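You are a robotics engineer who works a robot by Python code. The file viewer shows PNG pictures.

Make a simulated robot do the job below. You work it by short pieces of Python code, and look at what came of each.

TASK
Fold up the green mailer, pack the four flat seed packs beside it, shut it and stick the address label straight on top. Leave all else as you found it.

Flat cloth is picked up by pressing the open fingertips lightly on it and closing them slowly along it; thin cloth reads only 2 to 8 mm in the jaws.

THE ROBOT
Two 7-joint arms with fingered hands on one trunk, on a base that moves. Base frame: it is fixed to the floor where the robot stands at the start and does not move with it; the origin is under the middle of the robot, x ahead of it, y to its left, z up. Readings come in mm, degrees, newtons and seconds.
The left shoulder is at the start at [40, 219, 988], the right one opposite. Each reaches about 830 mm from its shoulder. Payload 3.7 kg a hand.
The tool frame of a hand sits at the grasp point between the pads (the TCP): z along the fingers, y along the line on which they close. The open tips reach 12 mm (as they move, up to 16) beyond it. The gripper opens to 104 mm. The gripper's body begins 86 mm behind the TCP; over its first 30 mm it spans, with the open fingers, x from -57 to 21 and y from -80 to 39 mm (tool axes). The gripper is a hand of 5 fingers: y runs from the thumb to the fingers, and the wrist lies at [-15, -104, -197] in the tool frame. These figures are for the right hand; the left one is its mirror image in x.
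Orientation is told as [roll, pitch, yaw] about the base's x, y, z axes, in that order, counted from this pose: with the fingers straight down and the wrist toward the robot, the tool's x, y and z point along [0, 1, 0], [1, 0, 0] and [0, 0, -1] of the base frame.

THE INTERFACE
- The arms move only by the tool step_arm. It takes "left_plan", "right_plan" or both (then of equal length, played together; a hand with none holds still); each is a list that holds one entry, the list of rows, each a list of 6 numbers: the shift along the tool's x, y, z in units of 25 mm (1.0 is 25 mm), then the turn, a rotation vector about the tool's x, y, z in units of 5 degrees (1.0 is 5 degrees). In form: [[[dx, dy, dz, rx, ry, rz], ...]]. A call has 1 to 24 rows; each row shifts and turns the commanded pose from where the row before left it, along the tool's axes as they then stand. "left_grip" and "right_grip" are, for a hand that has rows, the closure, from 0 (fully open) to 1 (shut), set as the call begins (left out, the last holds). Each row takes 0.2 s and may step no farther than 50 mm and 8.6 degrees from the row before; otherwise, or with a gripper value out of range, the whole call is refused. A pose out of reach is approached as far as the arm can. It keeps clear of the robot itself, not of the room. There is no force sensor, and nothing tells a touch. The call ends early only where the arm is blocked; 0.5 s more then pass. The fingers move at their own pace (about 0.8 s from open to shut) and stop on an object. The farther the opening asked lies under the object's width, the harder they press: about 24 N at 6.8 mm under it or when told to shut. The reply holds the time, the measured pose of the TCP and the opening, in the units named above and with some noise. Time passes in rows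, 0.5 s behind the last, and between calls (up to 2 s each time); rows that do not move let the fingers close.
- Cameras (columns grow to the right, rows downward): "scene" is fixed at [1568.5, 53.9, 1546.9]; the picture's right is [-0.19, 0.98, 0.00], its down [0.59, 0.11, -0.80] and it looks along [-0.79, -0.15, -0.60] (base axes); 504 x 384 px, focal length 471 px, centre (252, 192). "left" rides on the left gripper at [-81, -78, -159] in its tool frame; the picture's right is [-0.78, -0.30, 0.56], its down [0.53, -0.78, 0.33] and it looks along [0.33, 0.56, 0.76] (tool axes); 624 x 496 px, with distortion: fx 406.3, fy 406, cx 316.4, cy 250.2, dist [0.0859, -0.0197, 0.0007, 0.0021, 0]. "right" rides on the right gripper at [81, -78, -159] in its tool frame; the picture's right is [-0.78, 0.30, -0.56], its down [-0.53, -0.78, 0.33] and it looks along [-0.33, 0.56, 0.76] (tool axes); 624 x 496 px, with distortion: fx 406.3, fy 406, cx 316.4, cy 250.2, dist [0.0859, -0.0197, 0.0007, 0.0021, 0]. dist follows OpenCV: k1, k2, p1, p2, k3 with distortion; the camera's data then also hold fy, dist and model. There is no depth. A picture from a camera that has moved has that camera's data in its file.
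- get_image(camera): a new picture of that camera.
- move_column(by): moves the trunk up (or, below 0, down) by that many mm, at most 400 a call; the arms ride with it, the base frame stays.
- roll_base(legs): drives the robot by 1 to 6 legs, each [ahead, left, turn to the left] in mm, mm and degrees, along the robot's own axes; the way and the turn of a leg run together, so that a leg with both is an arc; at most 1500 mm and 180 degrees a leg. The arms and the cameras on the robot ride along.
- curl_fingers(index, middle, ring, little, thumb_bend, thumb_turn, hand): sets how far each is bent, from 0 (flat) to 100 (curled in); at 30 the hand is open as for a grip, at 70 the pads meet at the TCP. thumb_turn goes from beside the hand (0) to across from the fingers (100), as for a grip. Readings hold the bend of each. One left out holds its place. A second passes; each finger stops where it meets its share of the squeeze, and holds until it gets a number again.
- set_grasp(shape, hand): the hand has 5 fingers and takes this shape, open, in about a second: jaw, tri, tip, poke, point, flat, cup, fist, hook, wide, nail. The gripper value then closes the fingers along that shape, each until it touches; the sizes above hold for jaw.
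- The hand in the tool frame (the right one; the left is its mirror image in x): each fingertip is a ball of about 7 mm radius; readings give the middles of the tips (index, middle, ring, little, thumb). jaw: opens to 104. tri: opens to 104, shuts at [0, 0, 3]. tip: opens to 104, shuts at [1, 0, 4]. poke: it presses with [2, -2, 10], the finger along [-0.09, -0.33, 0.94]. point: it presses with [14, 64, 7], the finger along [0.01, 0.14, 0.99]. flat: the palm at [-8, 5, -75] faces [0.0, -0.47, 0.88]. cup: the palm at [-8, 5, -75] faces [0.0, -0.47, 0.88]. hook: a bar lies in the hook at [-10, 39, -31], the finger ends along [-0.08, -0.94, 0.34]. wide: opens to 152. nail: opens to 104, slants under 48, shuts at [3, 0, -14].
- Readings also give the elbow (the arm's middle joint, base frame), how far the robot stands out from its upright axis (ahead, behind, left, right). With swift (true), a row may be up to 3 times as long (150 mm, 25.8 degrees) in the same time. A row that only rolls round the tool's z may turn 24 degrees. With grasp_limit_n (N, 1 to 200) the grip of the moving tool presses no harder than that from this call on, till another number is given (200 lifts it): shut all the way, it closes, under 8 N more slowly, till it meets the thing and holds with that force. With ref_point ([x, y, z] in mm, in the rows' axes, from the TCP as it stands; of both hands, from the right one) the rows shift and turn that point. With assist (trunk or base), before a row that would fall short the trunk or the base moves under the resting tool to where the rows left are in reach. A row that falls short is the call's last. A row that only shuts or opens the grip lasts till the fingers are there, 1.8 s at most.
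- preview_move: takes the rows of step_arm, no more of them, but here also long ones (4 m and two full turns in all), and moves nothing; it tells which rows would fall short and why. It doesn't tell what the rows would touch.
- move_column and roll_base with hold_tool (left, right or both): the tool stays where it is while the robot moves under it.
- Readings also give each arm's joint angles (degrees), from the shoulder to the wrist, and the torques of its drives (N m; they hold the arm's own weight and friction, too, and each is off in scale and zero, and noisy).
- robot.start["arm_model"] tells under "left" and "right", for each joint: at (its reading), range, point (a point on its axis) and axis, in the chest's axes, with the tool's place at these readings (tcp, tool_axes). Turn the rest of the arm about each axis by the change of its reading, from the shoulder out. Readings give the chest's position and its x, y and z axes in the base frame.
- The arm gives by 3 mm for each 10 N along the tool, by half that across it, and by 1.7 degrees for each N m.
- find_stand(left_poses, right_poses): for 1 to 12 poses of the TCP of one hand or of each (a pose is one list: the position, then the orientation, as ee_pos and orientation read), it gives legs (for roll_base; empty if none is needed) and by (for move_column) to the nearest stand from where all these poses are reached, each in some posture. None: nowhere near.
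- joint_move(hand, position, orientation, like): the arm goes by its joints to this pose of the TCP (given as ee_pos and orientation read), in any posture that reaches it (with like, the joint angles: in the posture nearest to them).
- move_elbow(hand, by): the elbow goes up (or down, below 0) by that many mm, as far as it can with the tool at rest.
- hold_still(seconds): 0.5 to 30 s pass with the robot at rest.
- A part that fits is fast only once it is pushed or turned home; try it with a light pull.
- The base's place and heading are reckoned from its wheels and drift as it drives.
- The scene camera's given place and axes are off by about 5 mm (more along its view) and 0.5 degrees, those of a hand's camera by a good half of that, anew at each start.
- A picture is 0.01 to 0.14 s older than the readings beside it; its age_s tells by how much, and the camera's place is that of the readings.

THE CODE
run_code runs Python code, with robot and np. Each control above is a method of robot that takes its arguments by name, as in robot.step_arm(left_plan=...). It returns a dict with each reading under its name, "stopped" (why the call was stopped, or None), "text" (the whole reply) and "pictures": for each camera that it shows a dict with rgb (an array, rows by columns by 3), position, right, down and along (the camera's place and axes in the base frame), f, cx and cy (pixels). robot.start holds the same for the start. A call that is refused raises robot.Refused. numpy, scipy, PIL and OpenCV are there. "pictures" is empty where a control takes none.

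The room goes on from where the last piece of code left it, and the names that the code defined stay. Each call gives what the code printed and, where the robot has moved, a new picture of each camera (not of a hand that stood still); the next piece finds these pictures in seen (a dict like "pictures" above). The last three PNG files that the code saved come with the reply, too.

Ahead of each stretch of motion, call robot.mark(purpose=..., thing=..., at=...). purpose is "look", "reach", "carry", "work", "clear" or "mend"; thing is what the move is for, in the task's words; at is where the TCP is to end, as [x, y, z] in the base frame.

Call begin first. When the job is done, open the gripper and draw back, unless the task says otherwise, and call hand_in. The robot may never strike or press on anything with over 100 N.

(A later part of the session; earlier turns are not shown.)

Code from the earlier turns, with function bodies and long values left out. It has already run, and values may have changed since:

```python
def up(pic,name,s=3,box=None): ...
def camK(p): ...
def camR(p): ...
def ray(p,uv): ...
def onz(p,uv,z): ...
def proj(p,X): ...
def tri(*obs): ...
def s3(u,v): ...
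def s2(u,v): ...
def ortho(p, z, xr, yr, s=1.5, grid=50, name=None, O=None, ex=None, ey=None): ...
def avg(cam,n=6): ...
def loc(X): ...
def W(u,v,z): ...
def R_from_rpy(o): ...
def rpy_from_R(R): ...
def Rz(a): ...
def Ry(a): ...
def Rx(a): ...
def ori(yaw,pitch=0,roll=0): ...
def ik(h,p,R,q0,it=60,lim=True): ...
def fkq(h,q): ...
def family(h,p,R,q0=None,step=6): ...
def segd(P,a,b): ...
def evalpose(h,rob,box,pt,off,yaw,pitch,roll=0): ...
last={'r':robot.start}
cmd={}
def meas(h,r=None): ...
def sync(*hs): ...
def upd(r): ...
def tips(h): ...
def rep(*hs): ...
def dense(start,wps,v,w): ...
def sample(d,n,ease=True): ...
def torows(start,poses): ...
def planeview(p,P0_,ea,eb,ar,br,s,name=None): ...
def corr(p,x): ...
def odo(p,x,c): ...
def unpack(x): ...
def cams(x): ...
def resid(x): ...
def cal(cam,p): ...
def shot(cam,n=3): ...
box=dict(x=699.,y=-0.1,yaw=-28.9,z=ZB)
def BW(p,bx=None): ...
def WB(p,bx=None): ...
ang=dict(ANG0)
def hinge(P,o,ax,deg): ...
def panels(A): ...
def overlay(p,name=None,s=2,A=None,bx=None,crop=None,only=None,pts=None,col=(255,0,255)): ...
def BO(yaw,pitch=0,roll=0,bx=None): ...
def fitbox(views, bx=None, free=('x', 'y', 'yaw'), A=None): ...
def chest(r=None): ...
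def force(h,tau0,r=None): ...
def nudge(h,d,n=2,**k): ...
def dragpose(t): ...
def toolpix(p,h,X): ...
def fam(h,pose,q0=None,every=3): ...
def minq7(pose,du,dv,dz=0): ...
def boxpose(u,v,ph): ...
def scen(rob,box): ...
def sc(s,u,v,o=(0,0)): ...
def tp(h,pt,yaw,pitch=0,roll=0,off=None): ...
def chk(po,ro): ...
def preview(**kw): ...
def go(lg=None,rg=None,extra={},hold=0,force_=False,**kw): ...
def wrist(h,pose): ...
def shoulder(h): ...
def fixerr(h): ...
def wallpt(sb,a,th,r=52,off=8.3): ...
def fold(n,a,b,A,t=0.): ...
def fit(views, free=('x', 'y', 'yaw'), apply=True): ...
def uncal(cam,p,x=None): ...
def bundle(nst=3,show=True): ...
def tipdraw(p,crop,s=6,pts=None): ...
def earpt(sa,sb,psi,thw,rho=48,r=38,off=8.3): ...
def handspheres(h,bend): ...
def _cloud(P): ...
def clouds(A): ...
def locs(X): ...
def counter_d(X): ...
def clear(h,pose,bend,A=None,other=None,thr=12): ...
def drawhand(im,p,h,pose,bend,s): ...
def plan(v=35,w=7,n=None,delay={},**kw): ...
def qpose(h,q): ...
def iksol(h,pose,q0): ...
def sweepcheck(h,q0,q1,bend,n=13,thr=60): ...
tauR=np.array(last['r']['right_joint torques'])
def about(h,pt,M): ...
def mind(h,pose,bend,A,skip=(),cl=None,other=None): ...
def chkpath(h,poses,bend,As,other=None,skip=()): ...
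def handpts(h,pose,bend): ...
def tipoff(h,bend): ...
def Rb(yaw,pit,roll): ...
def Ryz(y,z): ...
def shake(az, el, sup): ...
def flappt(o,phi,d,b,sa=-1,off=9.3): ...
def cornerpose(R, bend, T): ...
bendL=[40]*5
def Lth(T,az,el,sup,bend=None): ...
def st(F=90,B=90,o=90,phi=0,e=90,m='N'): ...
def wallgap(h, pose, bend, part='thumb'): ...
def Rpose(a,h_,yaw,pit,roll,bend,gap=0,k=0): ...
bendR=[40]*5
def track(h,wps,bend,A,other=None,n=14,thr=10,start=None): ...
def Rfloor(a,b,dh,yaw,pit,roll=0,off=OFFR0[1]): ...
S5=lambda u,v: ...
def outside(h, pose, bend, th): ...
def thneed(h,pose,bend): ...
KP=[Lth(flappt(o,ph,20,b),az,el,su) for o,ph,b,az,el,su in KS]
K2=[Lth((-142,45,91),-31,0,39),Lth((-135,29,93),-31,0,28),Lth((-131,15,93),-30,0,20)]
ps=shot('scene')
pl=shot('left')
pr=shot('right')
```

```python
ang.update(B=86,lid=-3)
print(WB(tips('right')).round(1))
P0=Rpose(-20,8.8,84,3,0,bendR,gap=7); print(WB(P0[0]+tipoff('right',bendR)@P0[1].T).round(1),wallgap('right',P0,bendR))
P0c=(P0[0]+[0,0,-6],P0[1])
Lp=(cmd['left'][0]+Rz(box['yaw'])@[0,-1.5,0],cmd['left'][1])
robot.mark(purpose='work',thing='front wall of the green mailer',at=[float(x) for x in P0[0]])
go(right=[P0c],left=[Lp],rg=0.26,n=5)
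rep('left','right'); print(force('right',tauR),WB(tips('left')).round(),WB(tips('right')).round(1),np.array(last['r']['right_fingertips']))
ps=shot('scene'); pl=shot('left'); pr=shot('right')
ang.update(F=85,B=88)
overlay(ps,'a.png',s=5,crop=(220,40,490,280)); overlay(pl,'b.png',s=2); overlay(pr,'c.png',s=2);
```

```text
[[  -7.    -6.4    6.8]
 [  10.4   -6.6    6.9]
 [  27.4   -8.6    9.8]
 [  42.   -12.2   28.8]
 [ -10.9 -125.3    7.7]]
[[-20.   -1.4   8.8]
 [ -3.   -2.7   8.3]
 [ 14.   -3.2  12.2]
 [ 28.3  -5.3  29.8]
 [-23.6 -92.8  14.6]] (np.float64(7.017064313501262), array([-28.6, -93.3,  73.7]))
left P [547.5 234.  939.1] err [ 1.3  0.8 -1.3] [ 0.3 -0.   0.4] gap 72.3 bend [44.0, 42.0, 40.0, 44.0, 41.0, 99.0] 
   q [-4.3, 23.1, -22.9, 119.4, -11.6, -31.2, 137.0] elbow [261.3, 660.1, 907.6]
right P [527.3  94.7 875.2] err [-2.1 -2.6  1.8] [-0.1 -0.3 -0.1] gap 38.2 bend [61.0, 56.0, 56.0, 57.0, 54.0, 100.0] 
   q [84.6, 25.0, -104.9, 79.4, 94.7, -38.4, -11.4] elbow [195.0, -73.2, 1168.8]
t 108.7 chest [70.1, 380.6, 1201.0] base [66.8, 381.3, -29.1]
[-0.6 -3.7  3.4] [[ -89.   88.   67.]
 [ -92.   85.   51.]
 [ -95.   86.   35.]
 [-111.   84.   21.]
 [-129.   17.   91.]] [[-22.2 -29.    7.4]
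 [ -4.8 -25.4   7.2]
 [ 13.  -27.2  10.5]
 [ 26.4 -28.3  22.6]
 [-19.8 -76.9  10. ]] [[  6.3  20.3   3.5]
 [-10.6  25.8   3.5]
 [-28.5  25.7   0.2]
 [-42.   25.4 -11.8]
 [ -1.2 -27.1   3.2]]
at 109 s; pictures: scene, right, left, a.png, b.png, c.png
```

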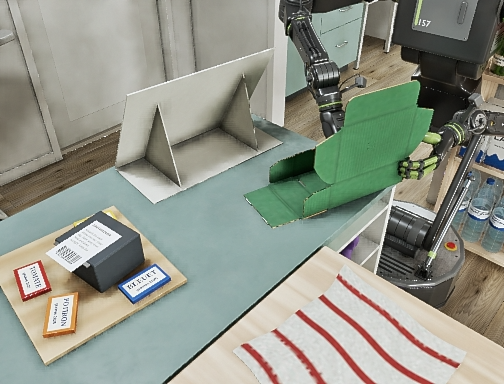

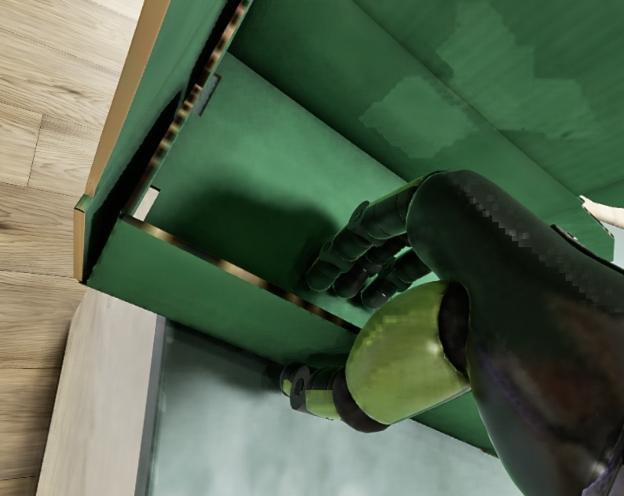

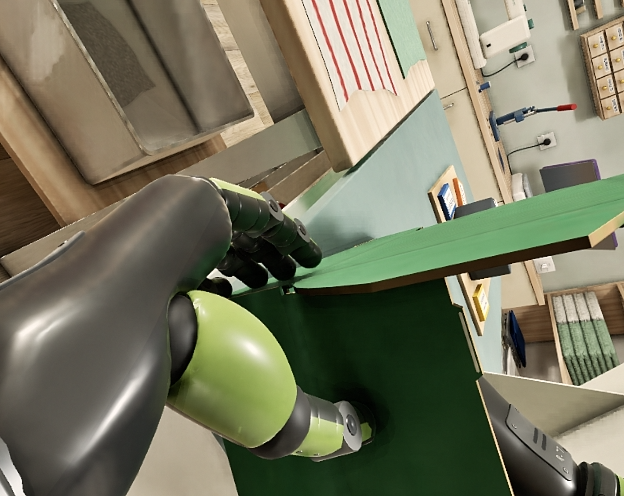

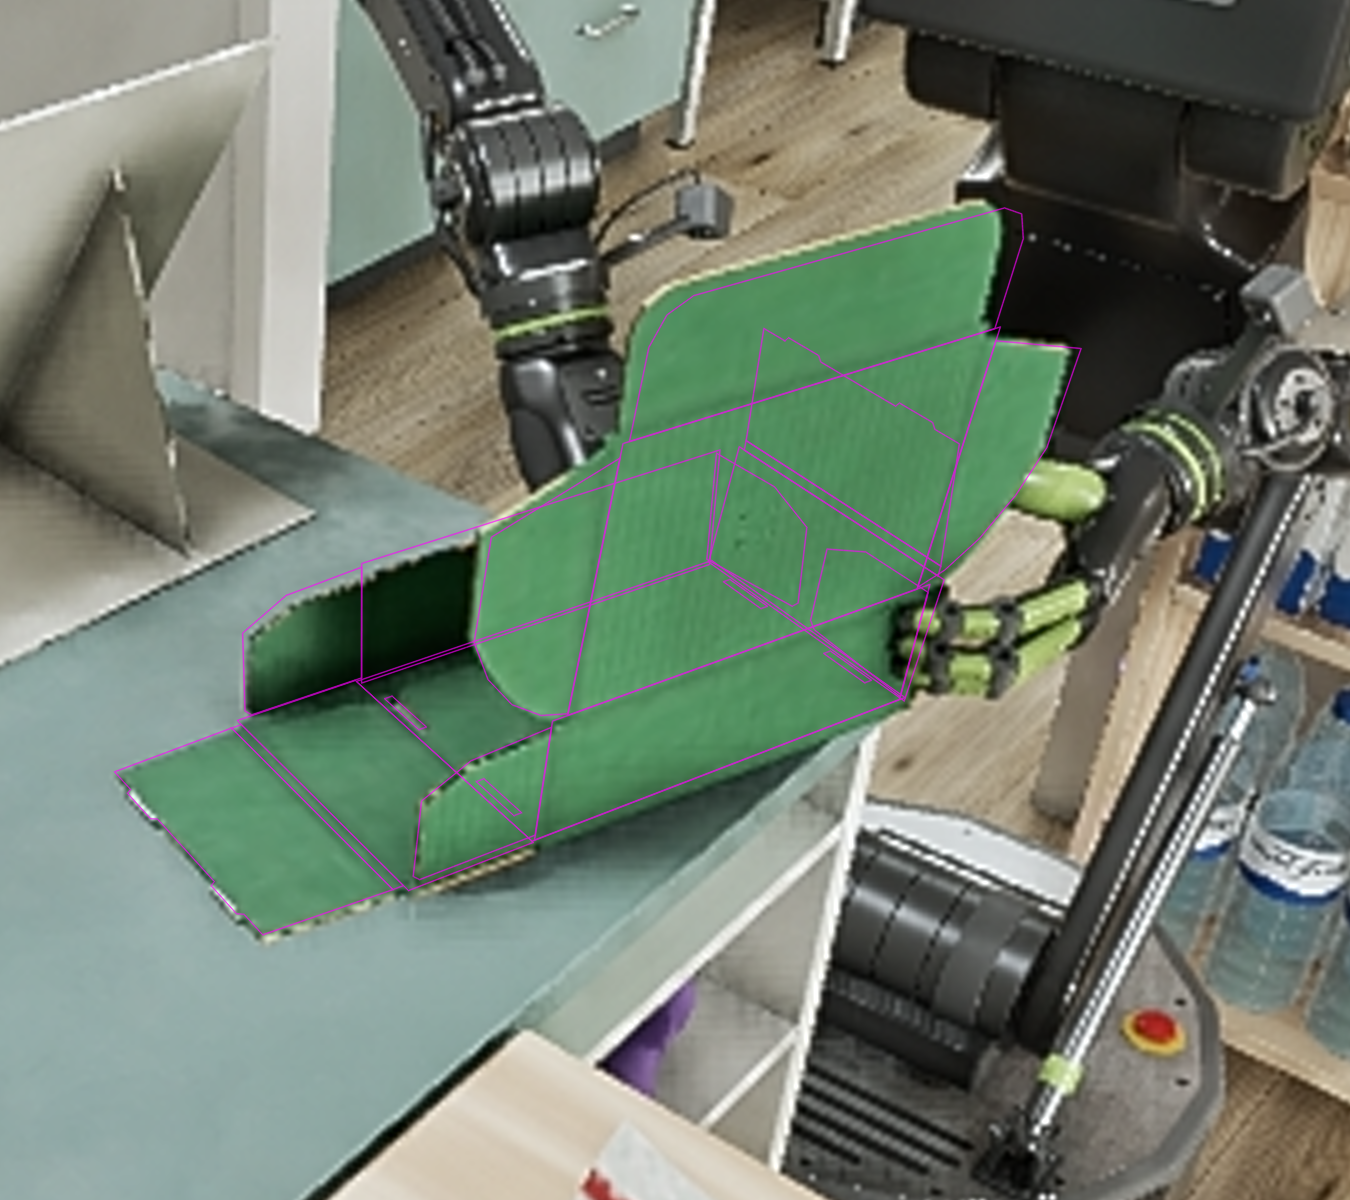

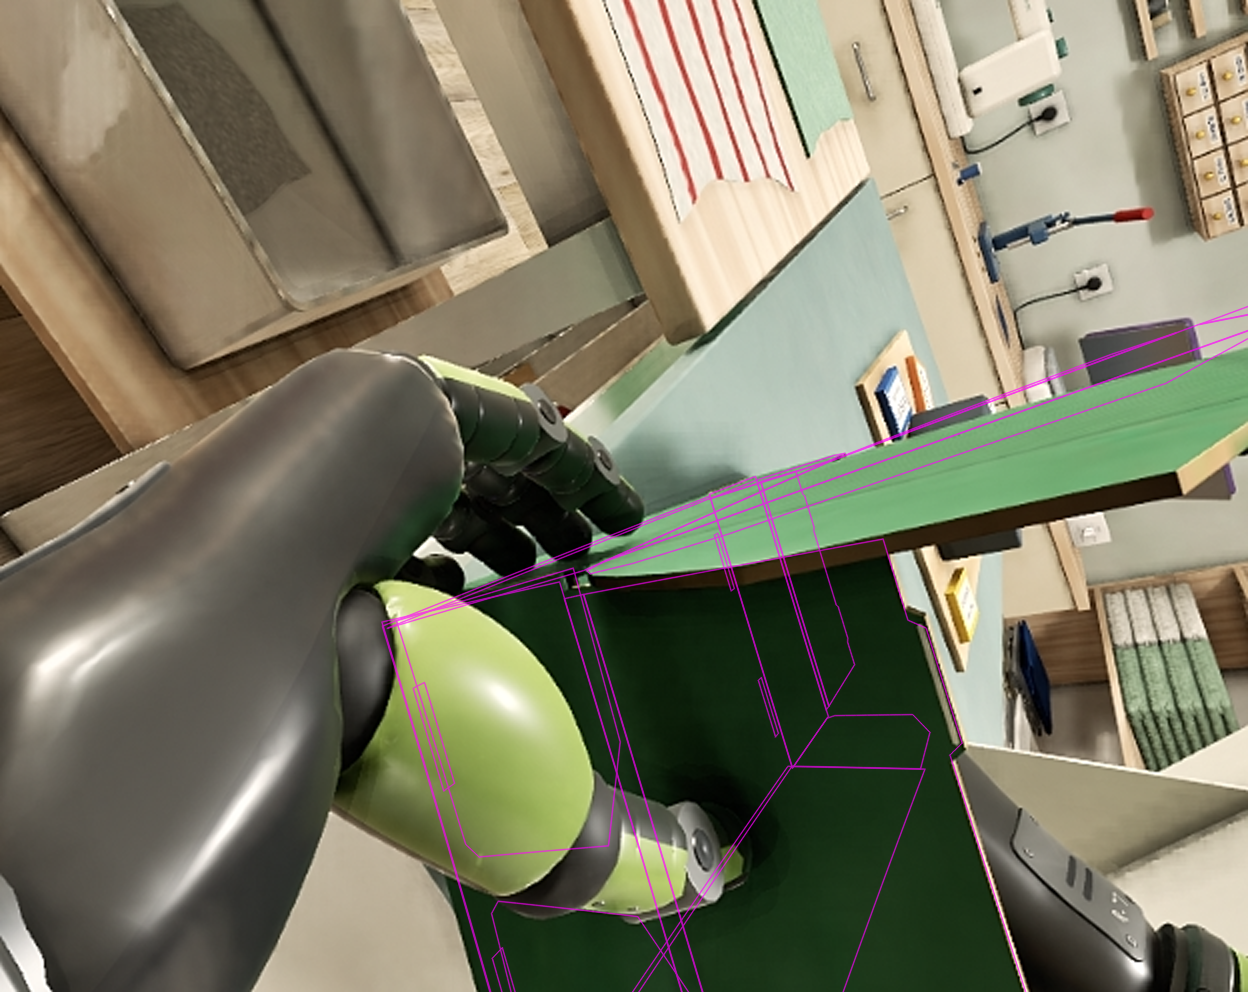

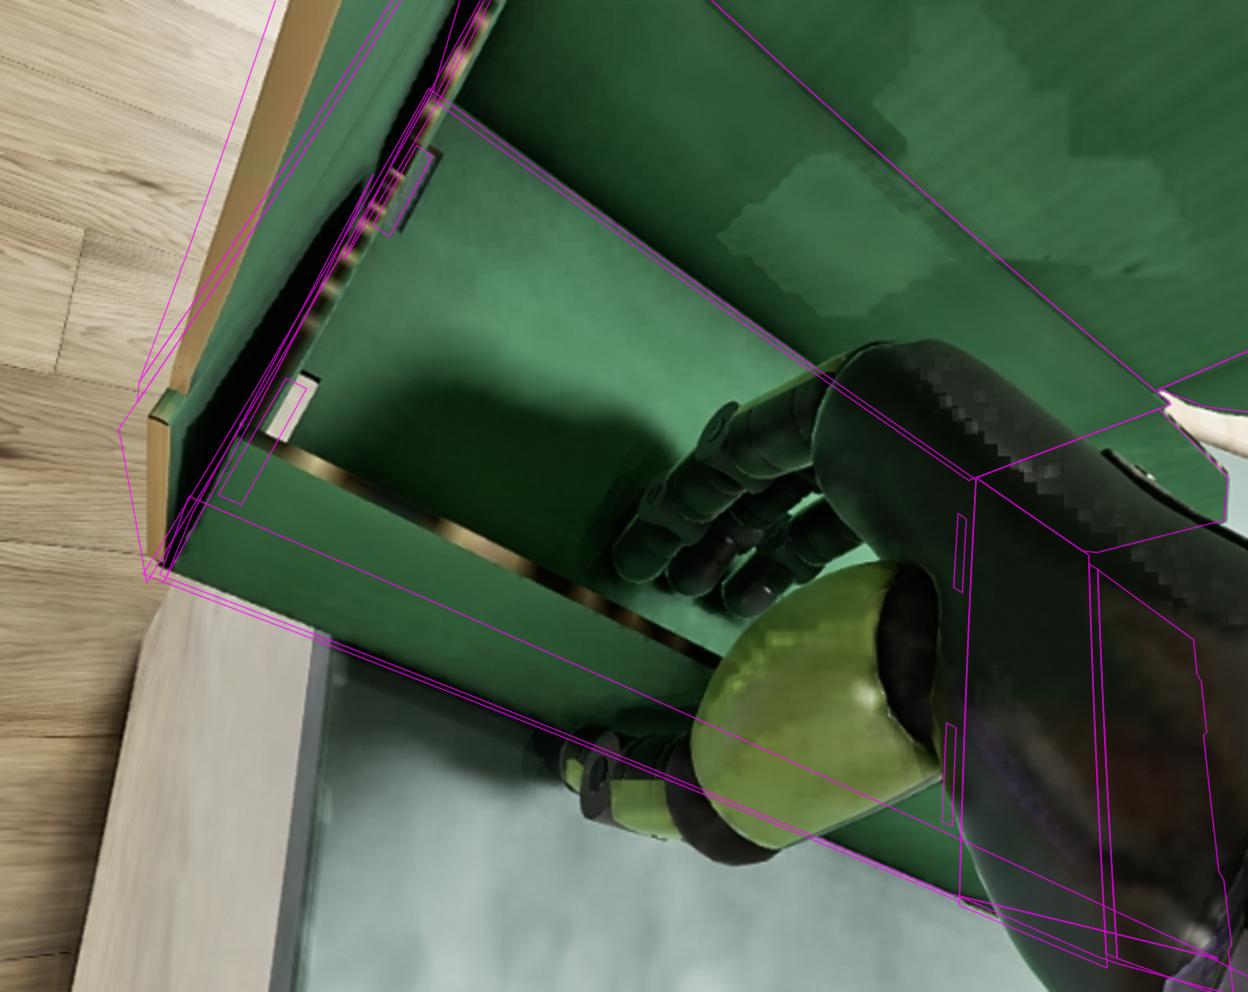

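```python
b_,A_=fit([(pr,[('base',-108.7,54,s2(434,150)),('base',-108.7,-24,s2(311,377)),('B',104.3,143,s2(1160,389)),('e',156,137,s2(1226,470)),('F',-112.6,-141.5,s2(240,430)),('o',-184.3,-74.5,s2(160,420)),('o',-116,-74.5,s2(156,560)),('e',-180.8,-124,s2(395,185))]),
     (pl,[('o',-184.3,74.5,s2(566,582)),('i',-256.8,67.8,s2(884,541)),('d',-165,260,s2(1180,485))]),
     (ps,[('i',256.8,-67.8,S5(120,775)),('i',256.8,67.8,S5(265,938)),('d',-165,260,S5(1067,347)),('d',165,260,S5(478,532)),('e',180.8,-124,S5(250,637))])],free=('x','y','yaw','B','F','oN','iN','lid','dN'),apply=True)
overlay(ps,'a.png',s=5,crop=(220,40,490,280)); overlay(pl,'b.png',s=2); overlay(pr,'c.png',s=2);
print(WB(tips('left')).round(1),WB(tips('right')).round(1)); print(last['r']['text'])
```

```text
res [ 1.5  0.4 -0.7  0.8 -0.6 -2.7  2.1 -0.2  1.2  0.4 -0.9  1.2 -0.6  4.5 -6.  -6.3  0.5 -8.2 -2.  -8.   6.5 -0.7 -1.9 -0.4 -1.9 -0.2 -2.1 -1.5 -1.4 -1.  -0.9
  0.3]
{'x': 579.6, 'y': 111.8, 'yaw': -50.9, 'B': 85.4, 'F': 92.7, 'oN': 85.3, 'iN': -2.0, 'lid': 6.4, 'dN': 5.0} local [-157.3   42.3] -22.1
[[ -92.4   85.3   67.5]
 [ -94.6   82.8   51.3]
 [ -98.2   83.3   34.8]
 [-114.    81.    20.6]
 [-131.4   14.4   90.6]] [[-24.  -30.7   7.4]
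 [ -6.7 -26.9   7.2]
 [ 11.1 -28.5  10.5]
 [ 24.6 -29.5  22.6]
 [-21.1 -78.5  10. ]]
time_s: 108.7
left_ee_pos: [547.5, 234.0, 939.1]
left_orientation: [-89.7, 19.9, 10.2]
left_finger_gap: 72.3
left_shape: wide
left_bend: [44.0, 42.0, 40.0, 44.0, 41.0, 99.0]
left_fingertips: [[-5.8, 40.4, 3.8], [10.5, 42.8, 3.2], [26.5, 47.2, -0.1], [43.2, 43.0, -12.8], [0.0, -43.6, 4.0]]
left_joint angles: [-4.3, 23.1, -22.9, 119.4, -11.6, -31.2, 137.0]
left_joint torques: [4.64, 1.62, 1.98, 5.2, -0.07, 1.42, 0.05]
left_elbow: [261.3, 660.1, 907.6]
right_ee_pos: [527.3, 94.7, 875.2]
right_orientation: [-0.2, 2.8, 33.6]
right_finger_gap: 38.2
right_shape: jaw
right_bend: [61.0, 56.0, 56.0, 57.0, 54.0, 100.0]
right_fingertips: [[6.3, 20.3, 3.5], [-10.6, 25.8, 3.5], [-28.5, 25.7, 0.2], [-42.0, 25.4, -11.8], [-1.2, -27.1, 3.2]]
right_joint angles: [84.6, 25.0, -104.9, 79.4, 94.7, -38.4, -11.4]
right_joint torques: [14.29, -3.17, 6.01, 0.13, 0.41, 0.87, -0.05]
right_elbow: [195.0, -73.2, 1168.8]
left joints allow a turn about the tool's z of: [330.0, -130.0]
right joints allow a turn about the tool's z of: [160.0, -60.0]
trunk travel left (down, up): [-438.0, 34.0]
robot x, y, heading: [66.8, 381.3, -29.1]
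stands out: [610.0, 316.0, 407.0, 410.0]
chest position: [70.1, 380.6, 1201.0]
chest axes: [[0.8734, -0.4871, -0.0015], [0.4871, 0.8734, -0.0002], [0.0014, -0.0006, 1.0]]
at 109 s; pictures: a.png, b.png, c.png
```

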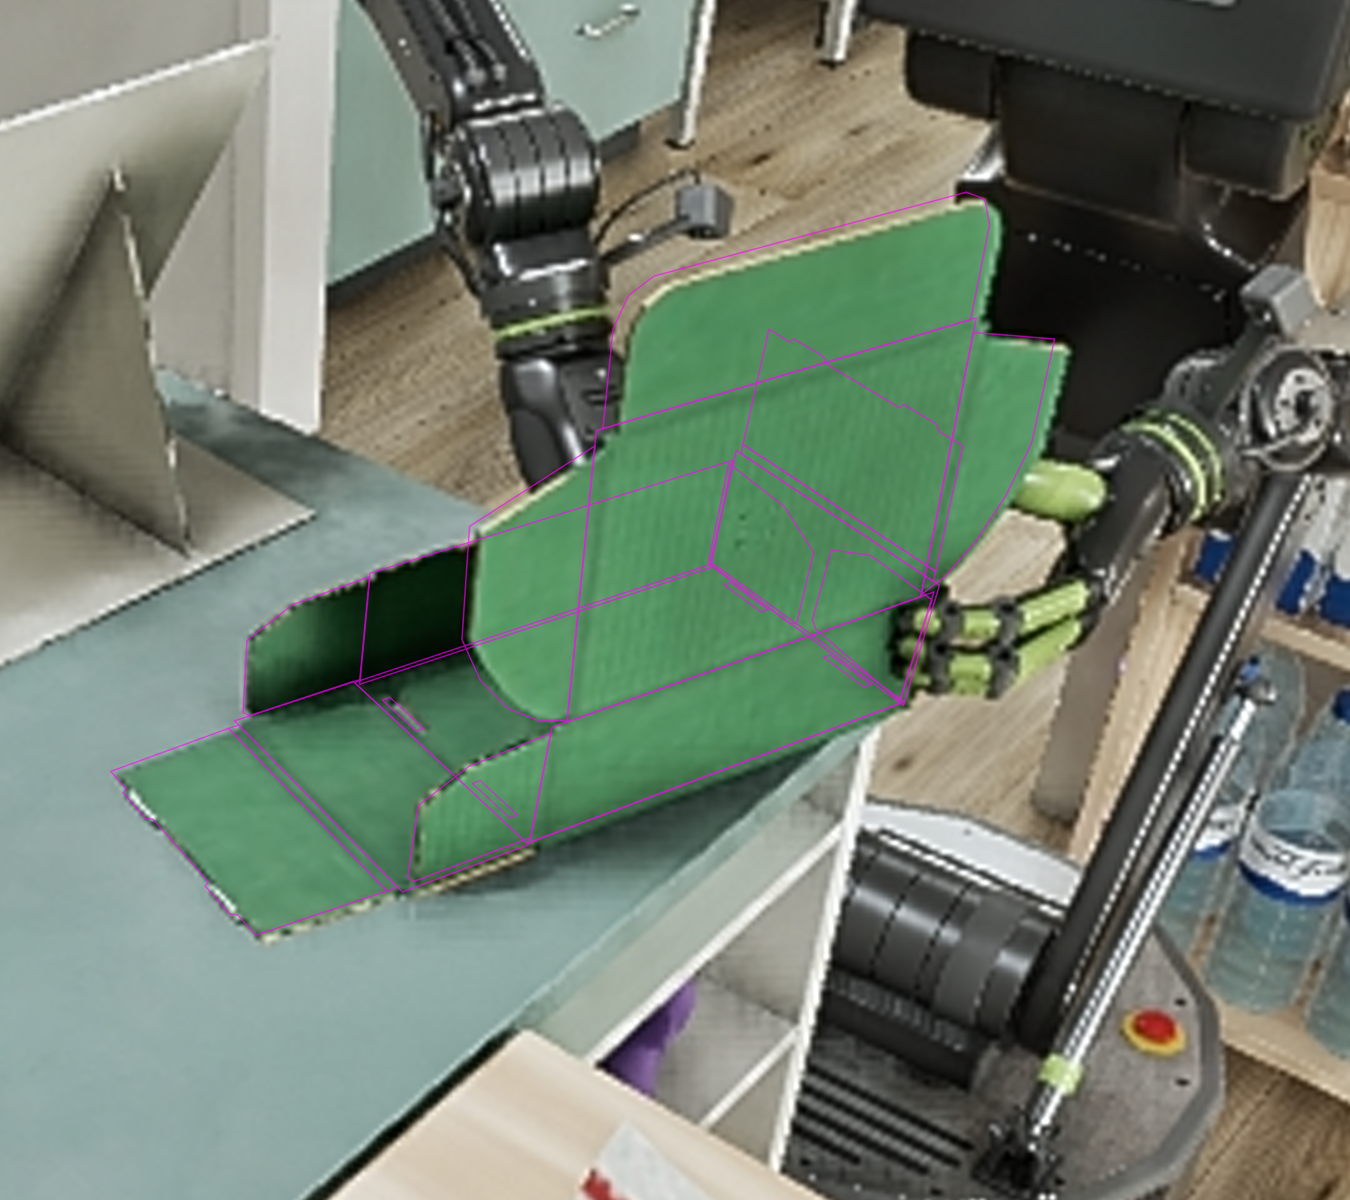

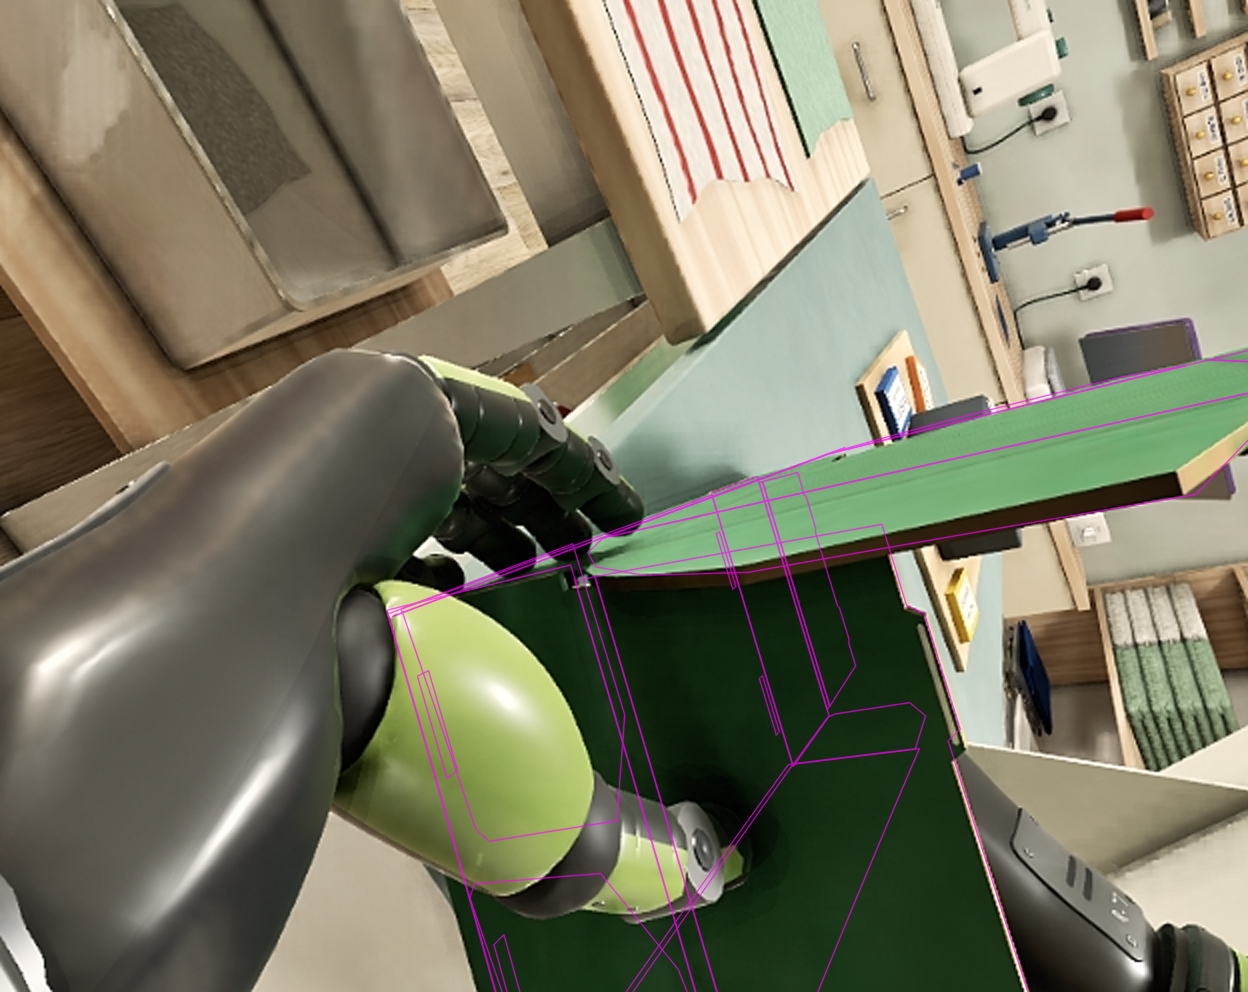

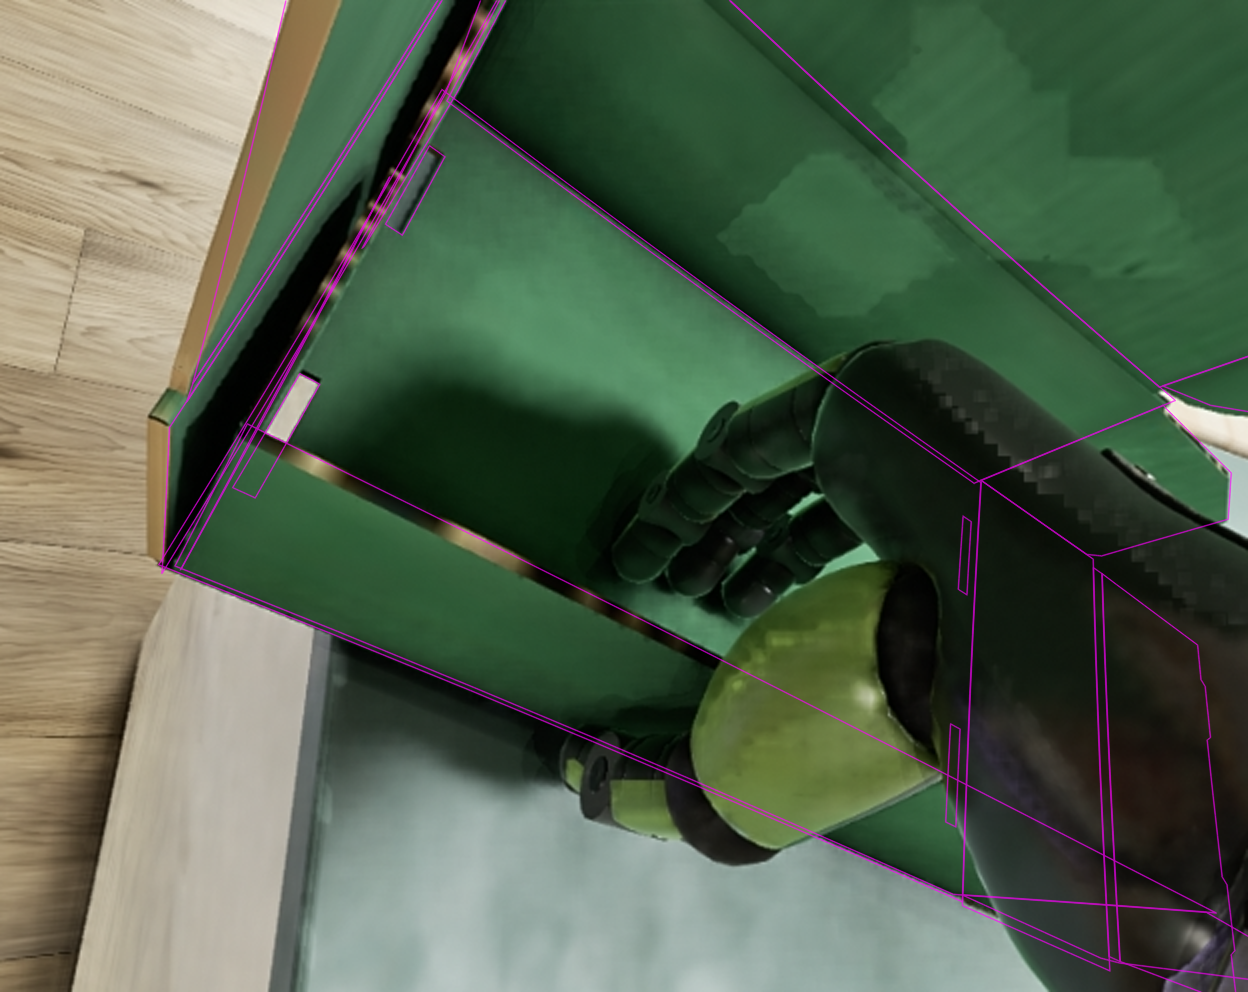

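```python
box.update(x=578.4,y=112.3,yaw=-50.6); ang.update(B=88.5,F=92.5,lid=2,dN=3,oN=85,rN=6,iN=6)
print(WB(tips('left')).round(1))
robot.mark(purpose='work',thing='near inner wall of the green mailer',at=[float(x) for x in cmd['left'][0]+Rz(box['yaw'])@[27,0,0]])
upd(robot.curl_fingers(little=44,hand='left')); print(last['r']['left_bend'],last['r']['left_fingertips'])
def bnudge(h,d): return (cmd[h][0]+Rz(box['yaw'])@np.array(d,float),cmd[h][1])
go(left=[bnudge('left',(14,0.5,2)),bnudge('left',(27,0.5,1))],n=5)
rep('left','right'); print(force('right',tauR),WB(tips('left')).round(1),WB(tips('right')).round(1))
ps=shot('scene'); pl=shot('left'); pr=shot('right')
ang.update(oN=90,rN=26,iN=26)
overlay(ps,'a.png',s=5,crop=(220,40,490,280)); overlay(pl,'b.png',s=2); overlay(pr,'c.png',s=2);
```

```text
[[ -90.8   86.4   67.5]
 [ -93.    83.8   51.3]
 [ -96.6   84.4   34.8]
 [-112.5   82.2   20.6]
 [-130.2   15.6   90.6]]
[46.0, 43.0, 40.0, 44.0, 43.0, 99.0] [[-6.4, 37.7, 3.1], [10.8, 41.7, 4.2], [26.6, 46.0, 0.0], [43.4, 44.0, -13.0], [-1.1, -40.8, 3.4]]
left P [566.8 215.3 940.3] err [ 3.   2.6 -1.1] [ 0.1 -0.3  0.2] gap 65.8 bend [46.0, 44.0, 40.0, 44.0, 43.0, 99.0] 
   q [0.5, 21.5, -24.2, 115.3, -10.0, -31.5, 135.9] elbow [281.2, 637.2, 903.6]
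right P [528.6  96.2 876. ] err [-0.8 -1.1  2.6] [-0.  -0.1 -0.1] gap 37.9 bend [59.0, 56.0, 61.0, 60.0, 53.0, 100.0] 
   q [84.6, 24.8, -104.8, 79.1, 94.9, -38.6, -11.4] elbow [197.3, -73.4, 1166.7]
t 111.1 chest [70.0, 381.0, 1201.0] base [66.9, 381.4, -29.1]
[ 1.5 -2.9  3.7] [[ -65.7   87.6   70.3]
 [ -67.3   85.    52.4]
 [ -70.1   86.3   36.5]
 [ -84.1   85.6   22.5]
 [-103.9   20.3   90.9]] [[-22.  -28.1   7.4]
 [ -5.3 -25.3   6.7]
 [ 11.4 -31.7  11.8]
 [ 25.7 -30.9  24. ]
 [-21.1 -80.7  10.5]]
at 111 s; pictures: scene, left, a.png, b.png, c.png
```

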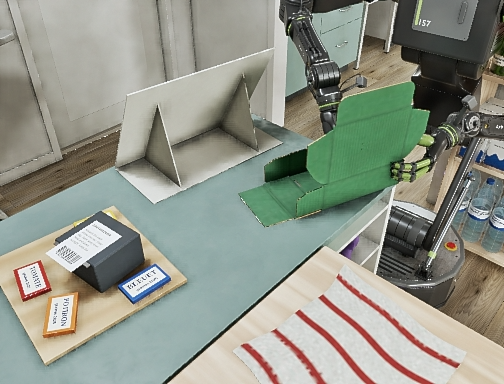

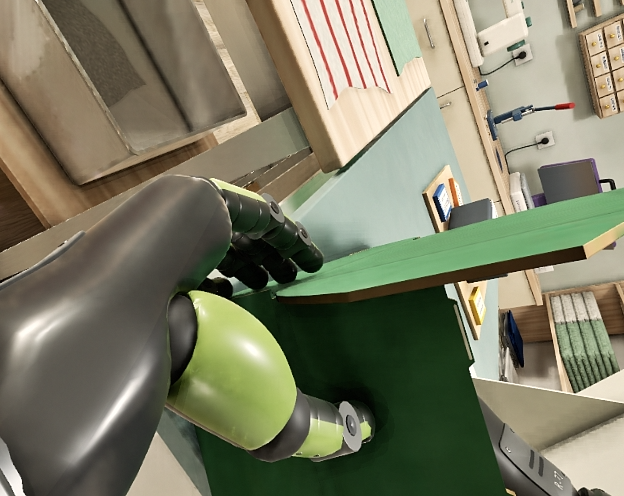

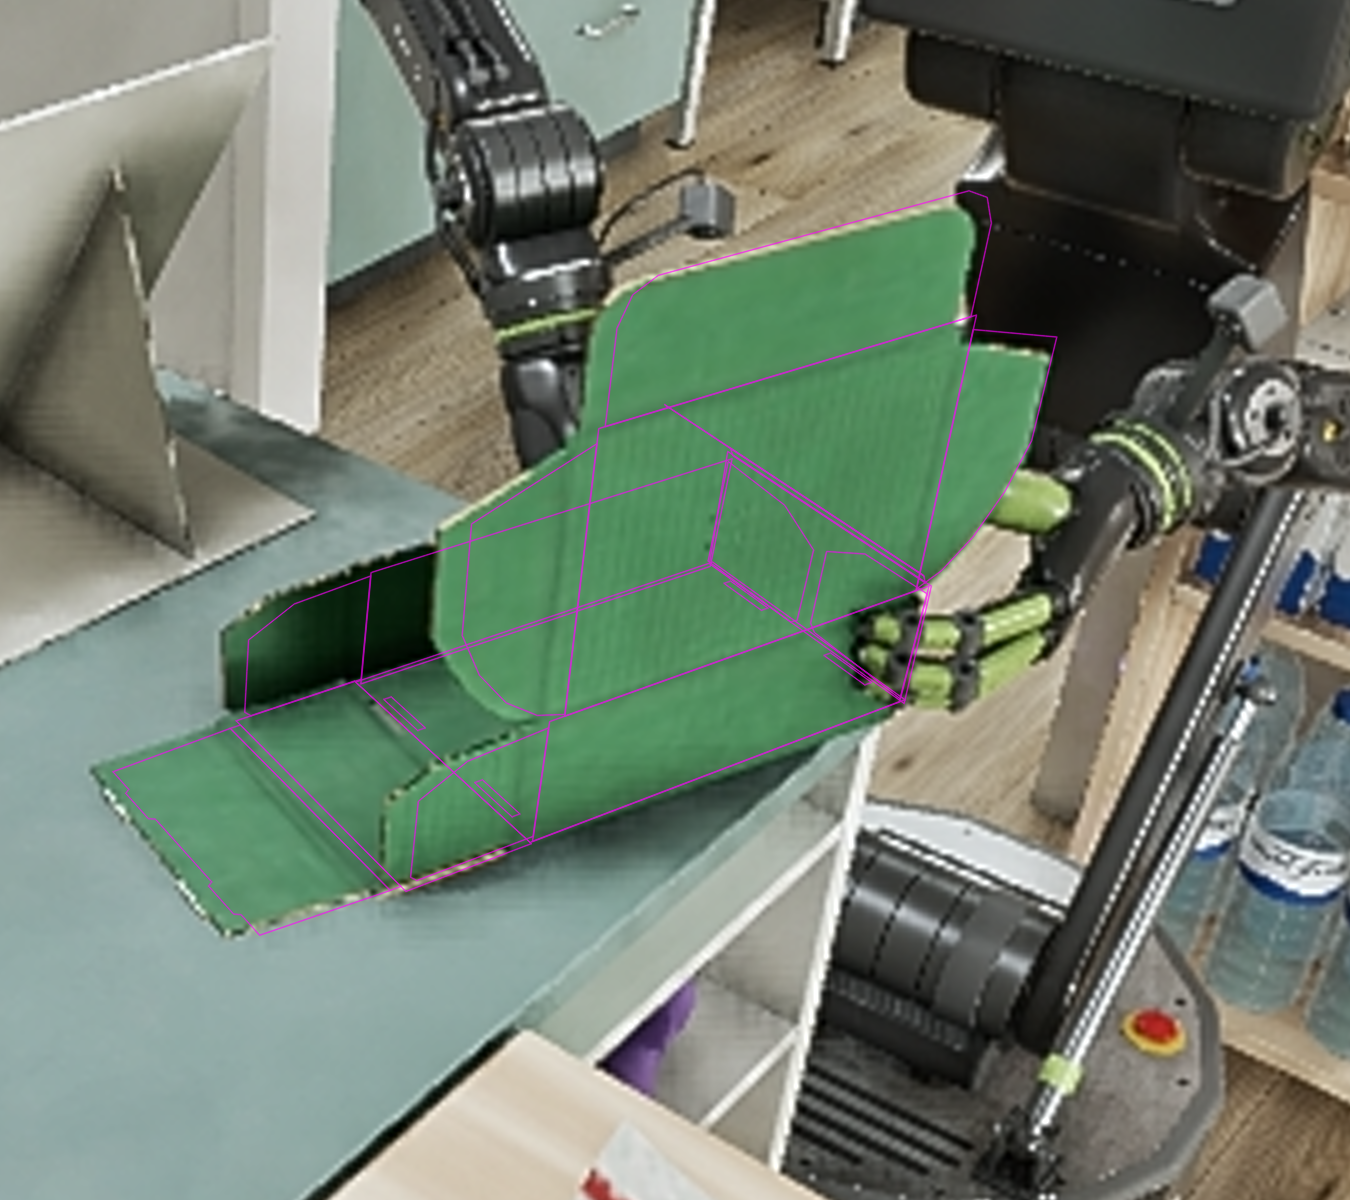

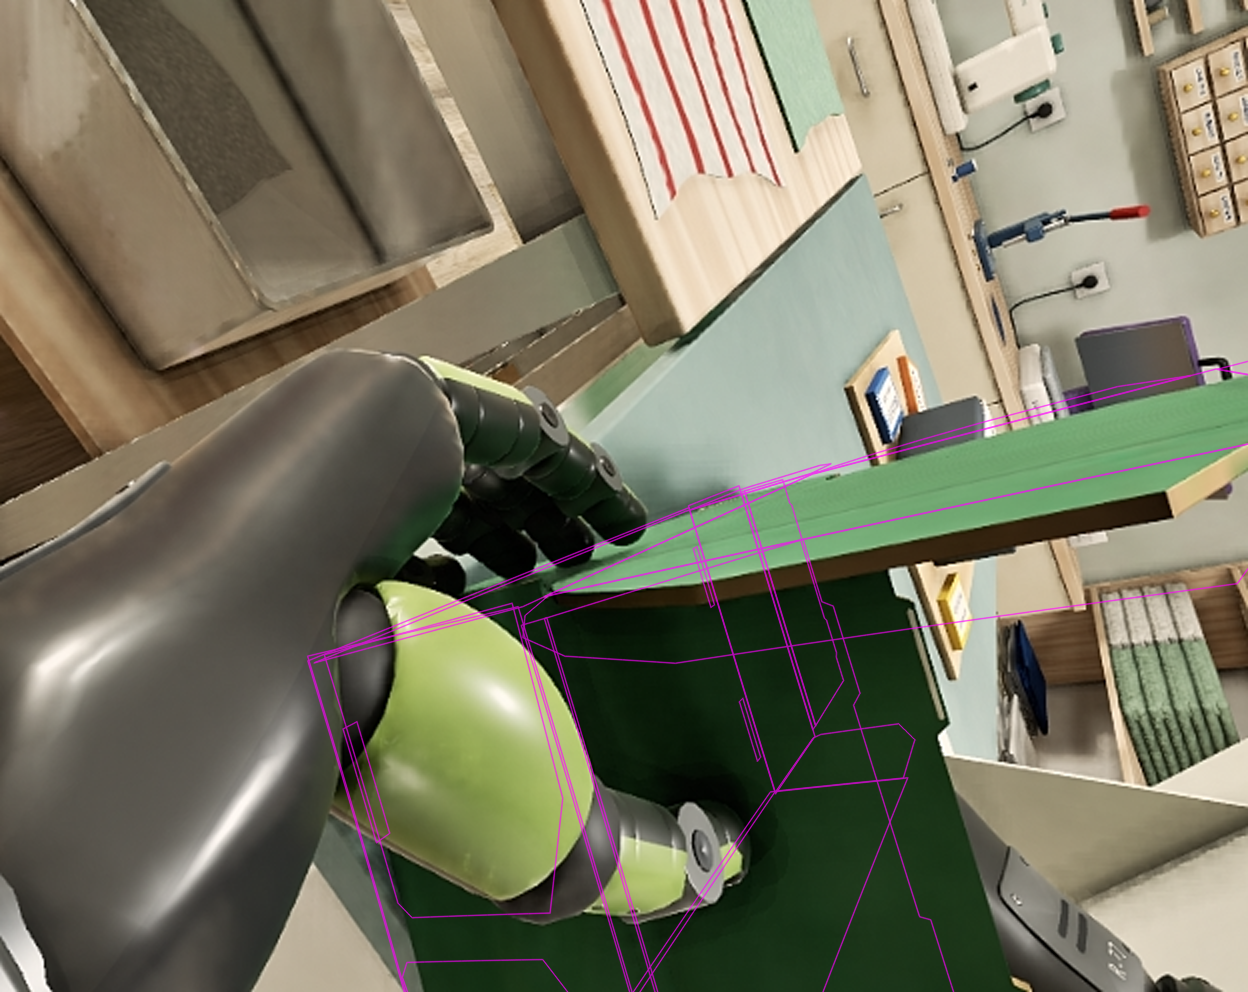

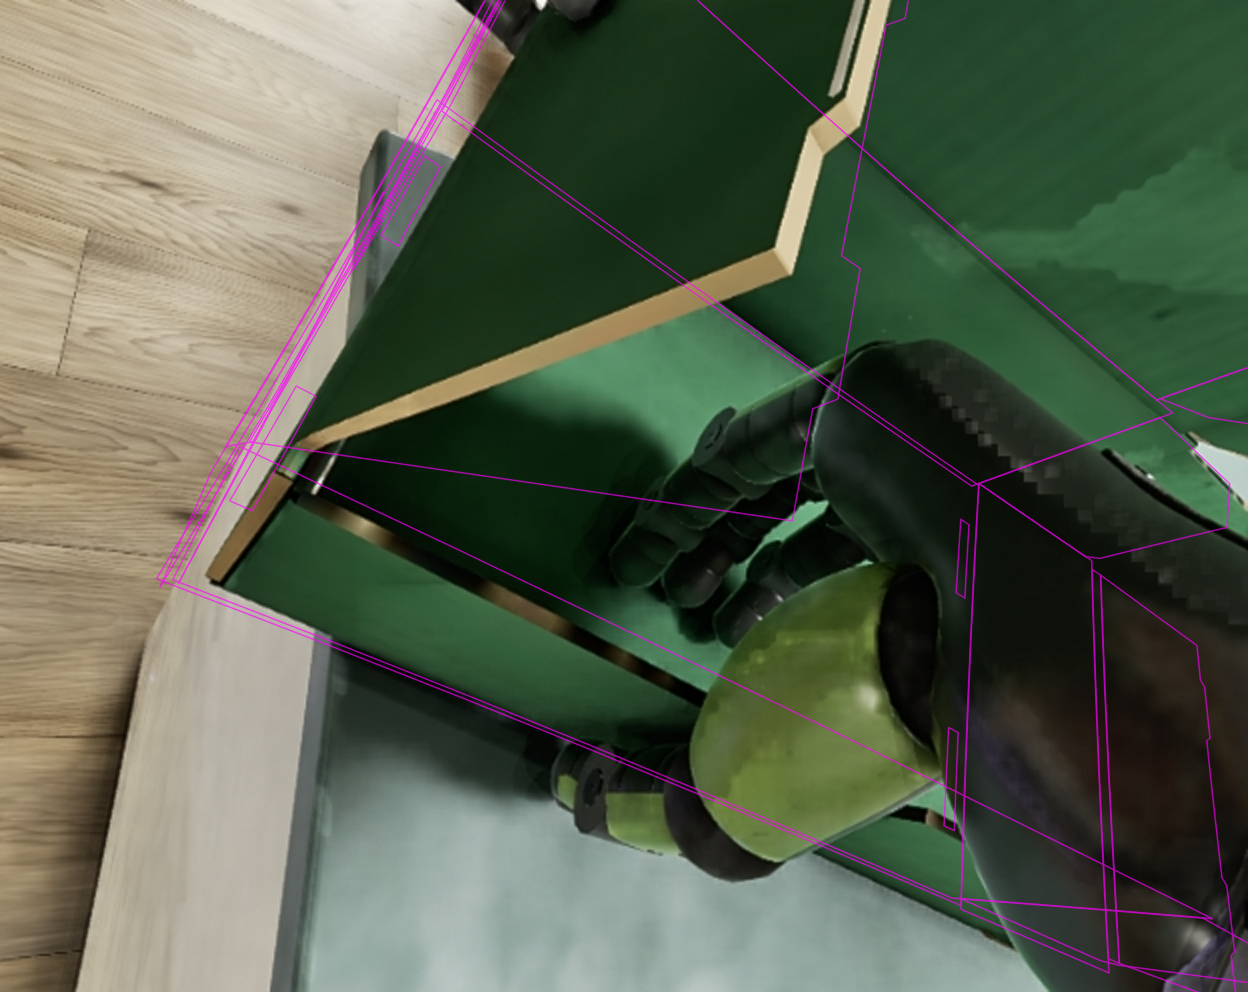

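```python
ang['rN']=18
b_,A_=fit([(pr,[('e',156,137,s2(1247,494)),('e',112.6,139.5,s2(1189,440)),('F',-112.6,-141.5,s2(299,495)),('o',-184.3,-74.5,s2(283,473)),('o',-116,-74.5,s2(214,580)),('i',-256.8,-67.8,s2(783,262)),('i',-256.8,-52,s2(816,140)),('i',-259.5,-50,s2(853,110))]),
     (pl,[('i',-256.8,67.8,s2(890,570)),('d',-165,260,s2(1170,503)),('i',-256.8,26,s2(943,731))]),
     (ps,[('i',256.8,-67.8,S5(91,769)),('i',256.8,67.8,S5(228,938)),('d',-165,260,S5(1048,352)),('d',165,260,S5(440,527)),('e',180.8,-124,S5(222,633)),('e',180.8,124,S5(386,800))])],free=('x','y','yaw','B','F','oN','iN','lid','dN'),apply=True)
overlay(ps,'a.png',s=5,crop=(220,40,490,280)); overlay(pl,'b.png',s=2); overlay(pr,'c.png',s=2);
print(WB(tips('left')).round(1),WB(tips('right')).round(1))
```

```text
res [  1.8   1.3  -2.6  -6.1  -0.3  -0.2   2.8   0.7  -0.3   2.   -1.9   2.   -0.1  -0.4  -2.1   0.3  -4.9 -25.5   0.8  -0.2  -2.1  -7.1  -1.3  -0.6  -2.3  -1.2
  -1.7   0.1  -1.7   0.5  -0.8  -0.5   0.6   2.7]
{'x': 585.3, 'y': 102.4, 'yaw': -53.0, 'B': 79.6, 'F': 88.0, 'oN': 90.1, 'iN': -0.6, 'lid': 15.9, 'dN': 5.6} local [-147.7   36.8] -24.2
[[ -81.4   85.3   70.3]
 [ -82.9   82.5   52.4]
 [ -85.7   83.8   36.5]
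 [ -99.7   82.4   22.5]
 [-116.7   16.4   90.9]] [[-32.9 -28.5   7.4]
 [-16.3 -25.    6.7]
 [  0.7 -30.8  11.8]
 [ 14.9 -29.4  24. ]
 [-29.8 -81.1  10.5]]
at 111 s; pictures: a.png, b.png, c.png
```

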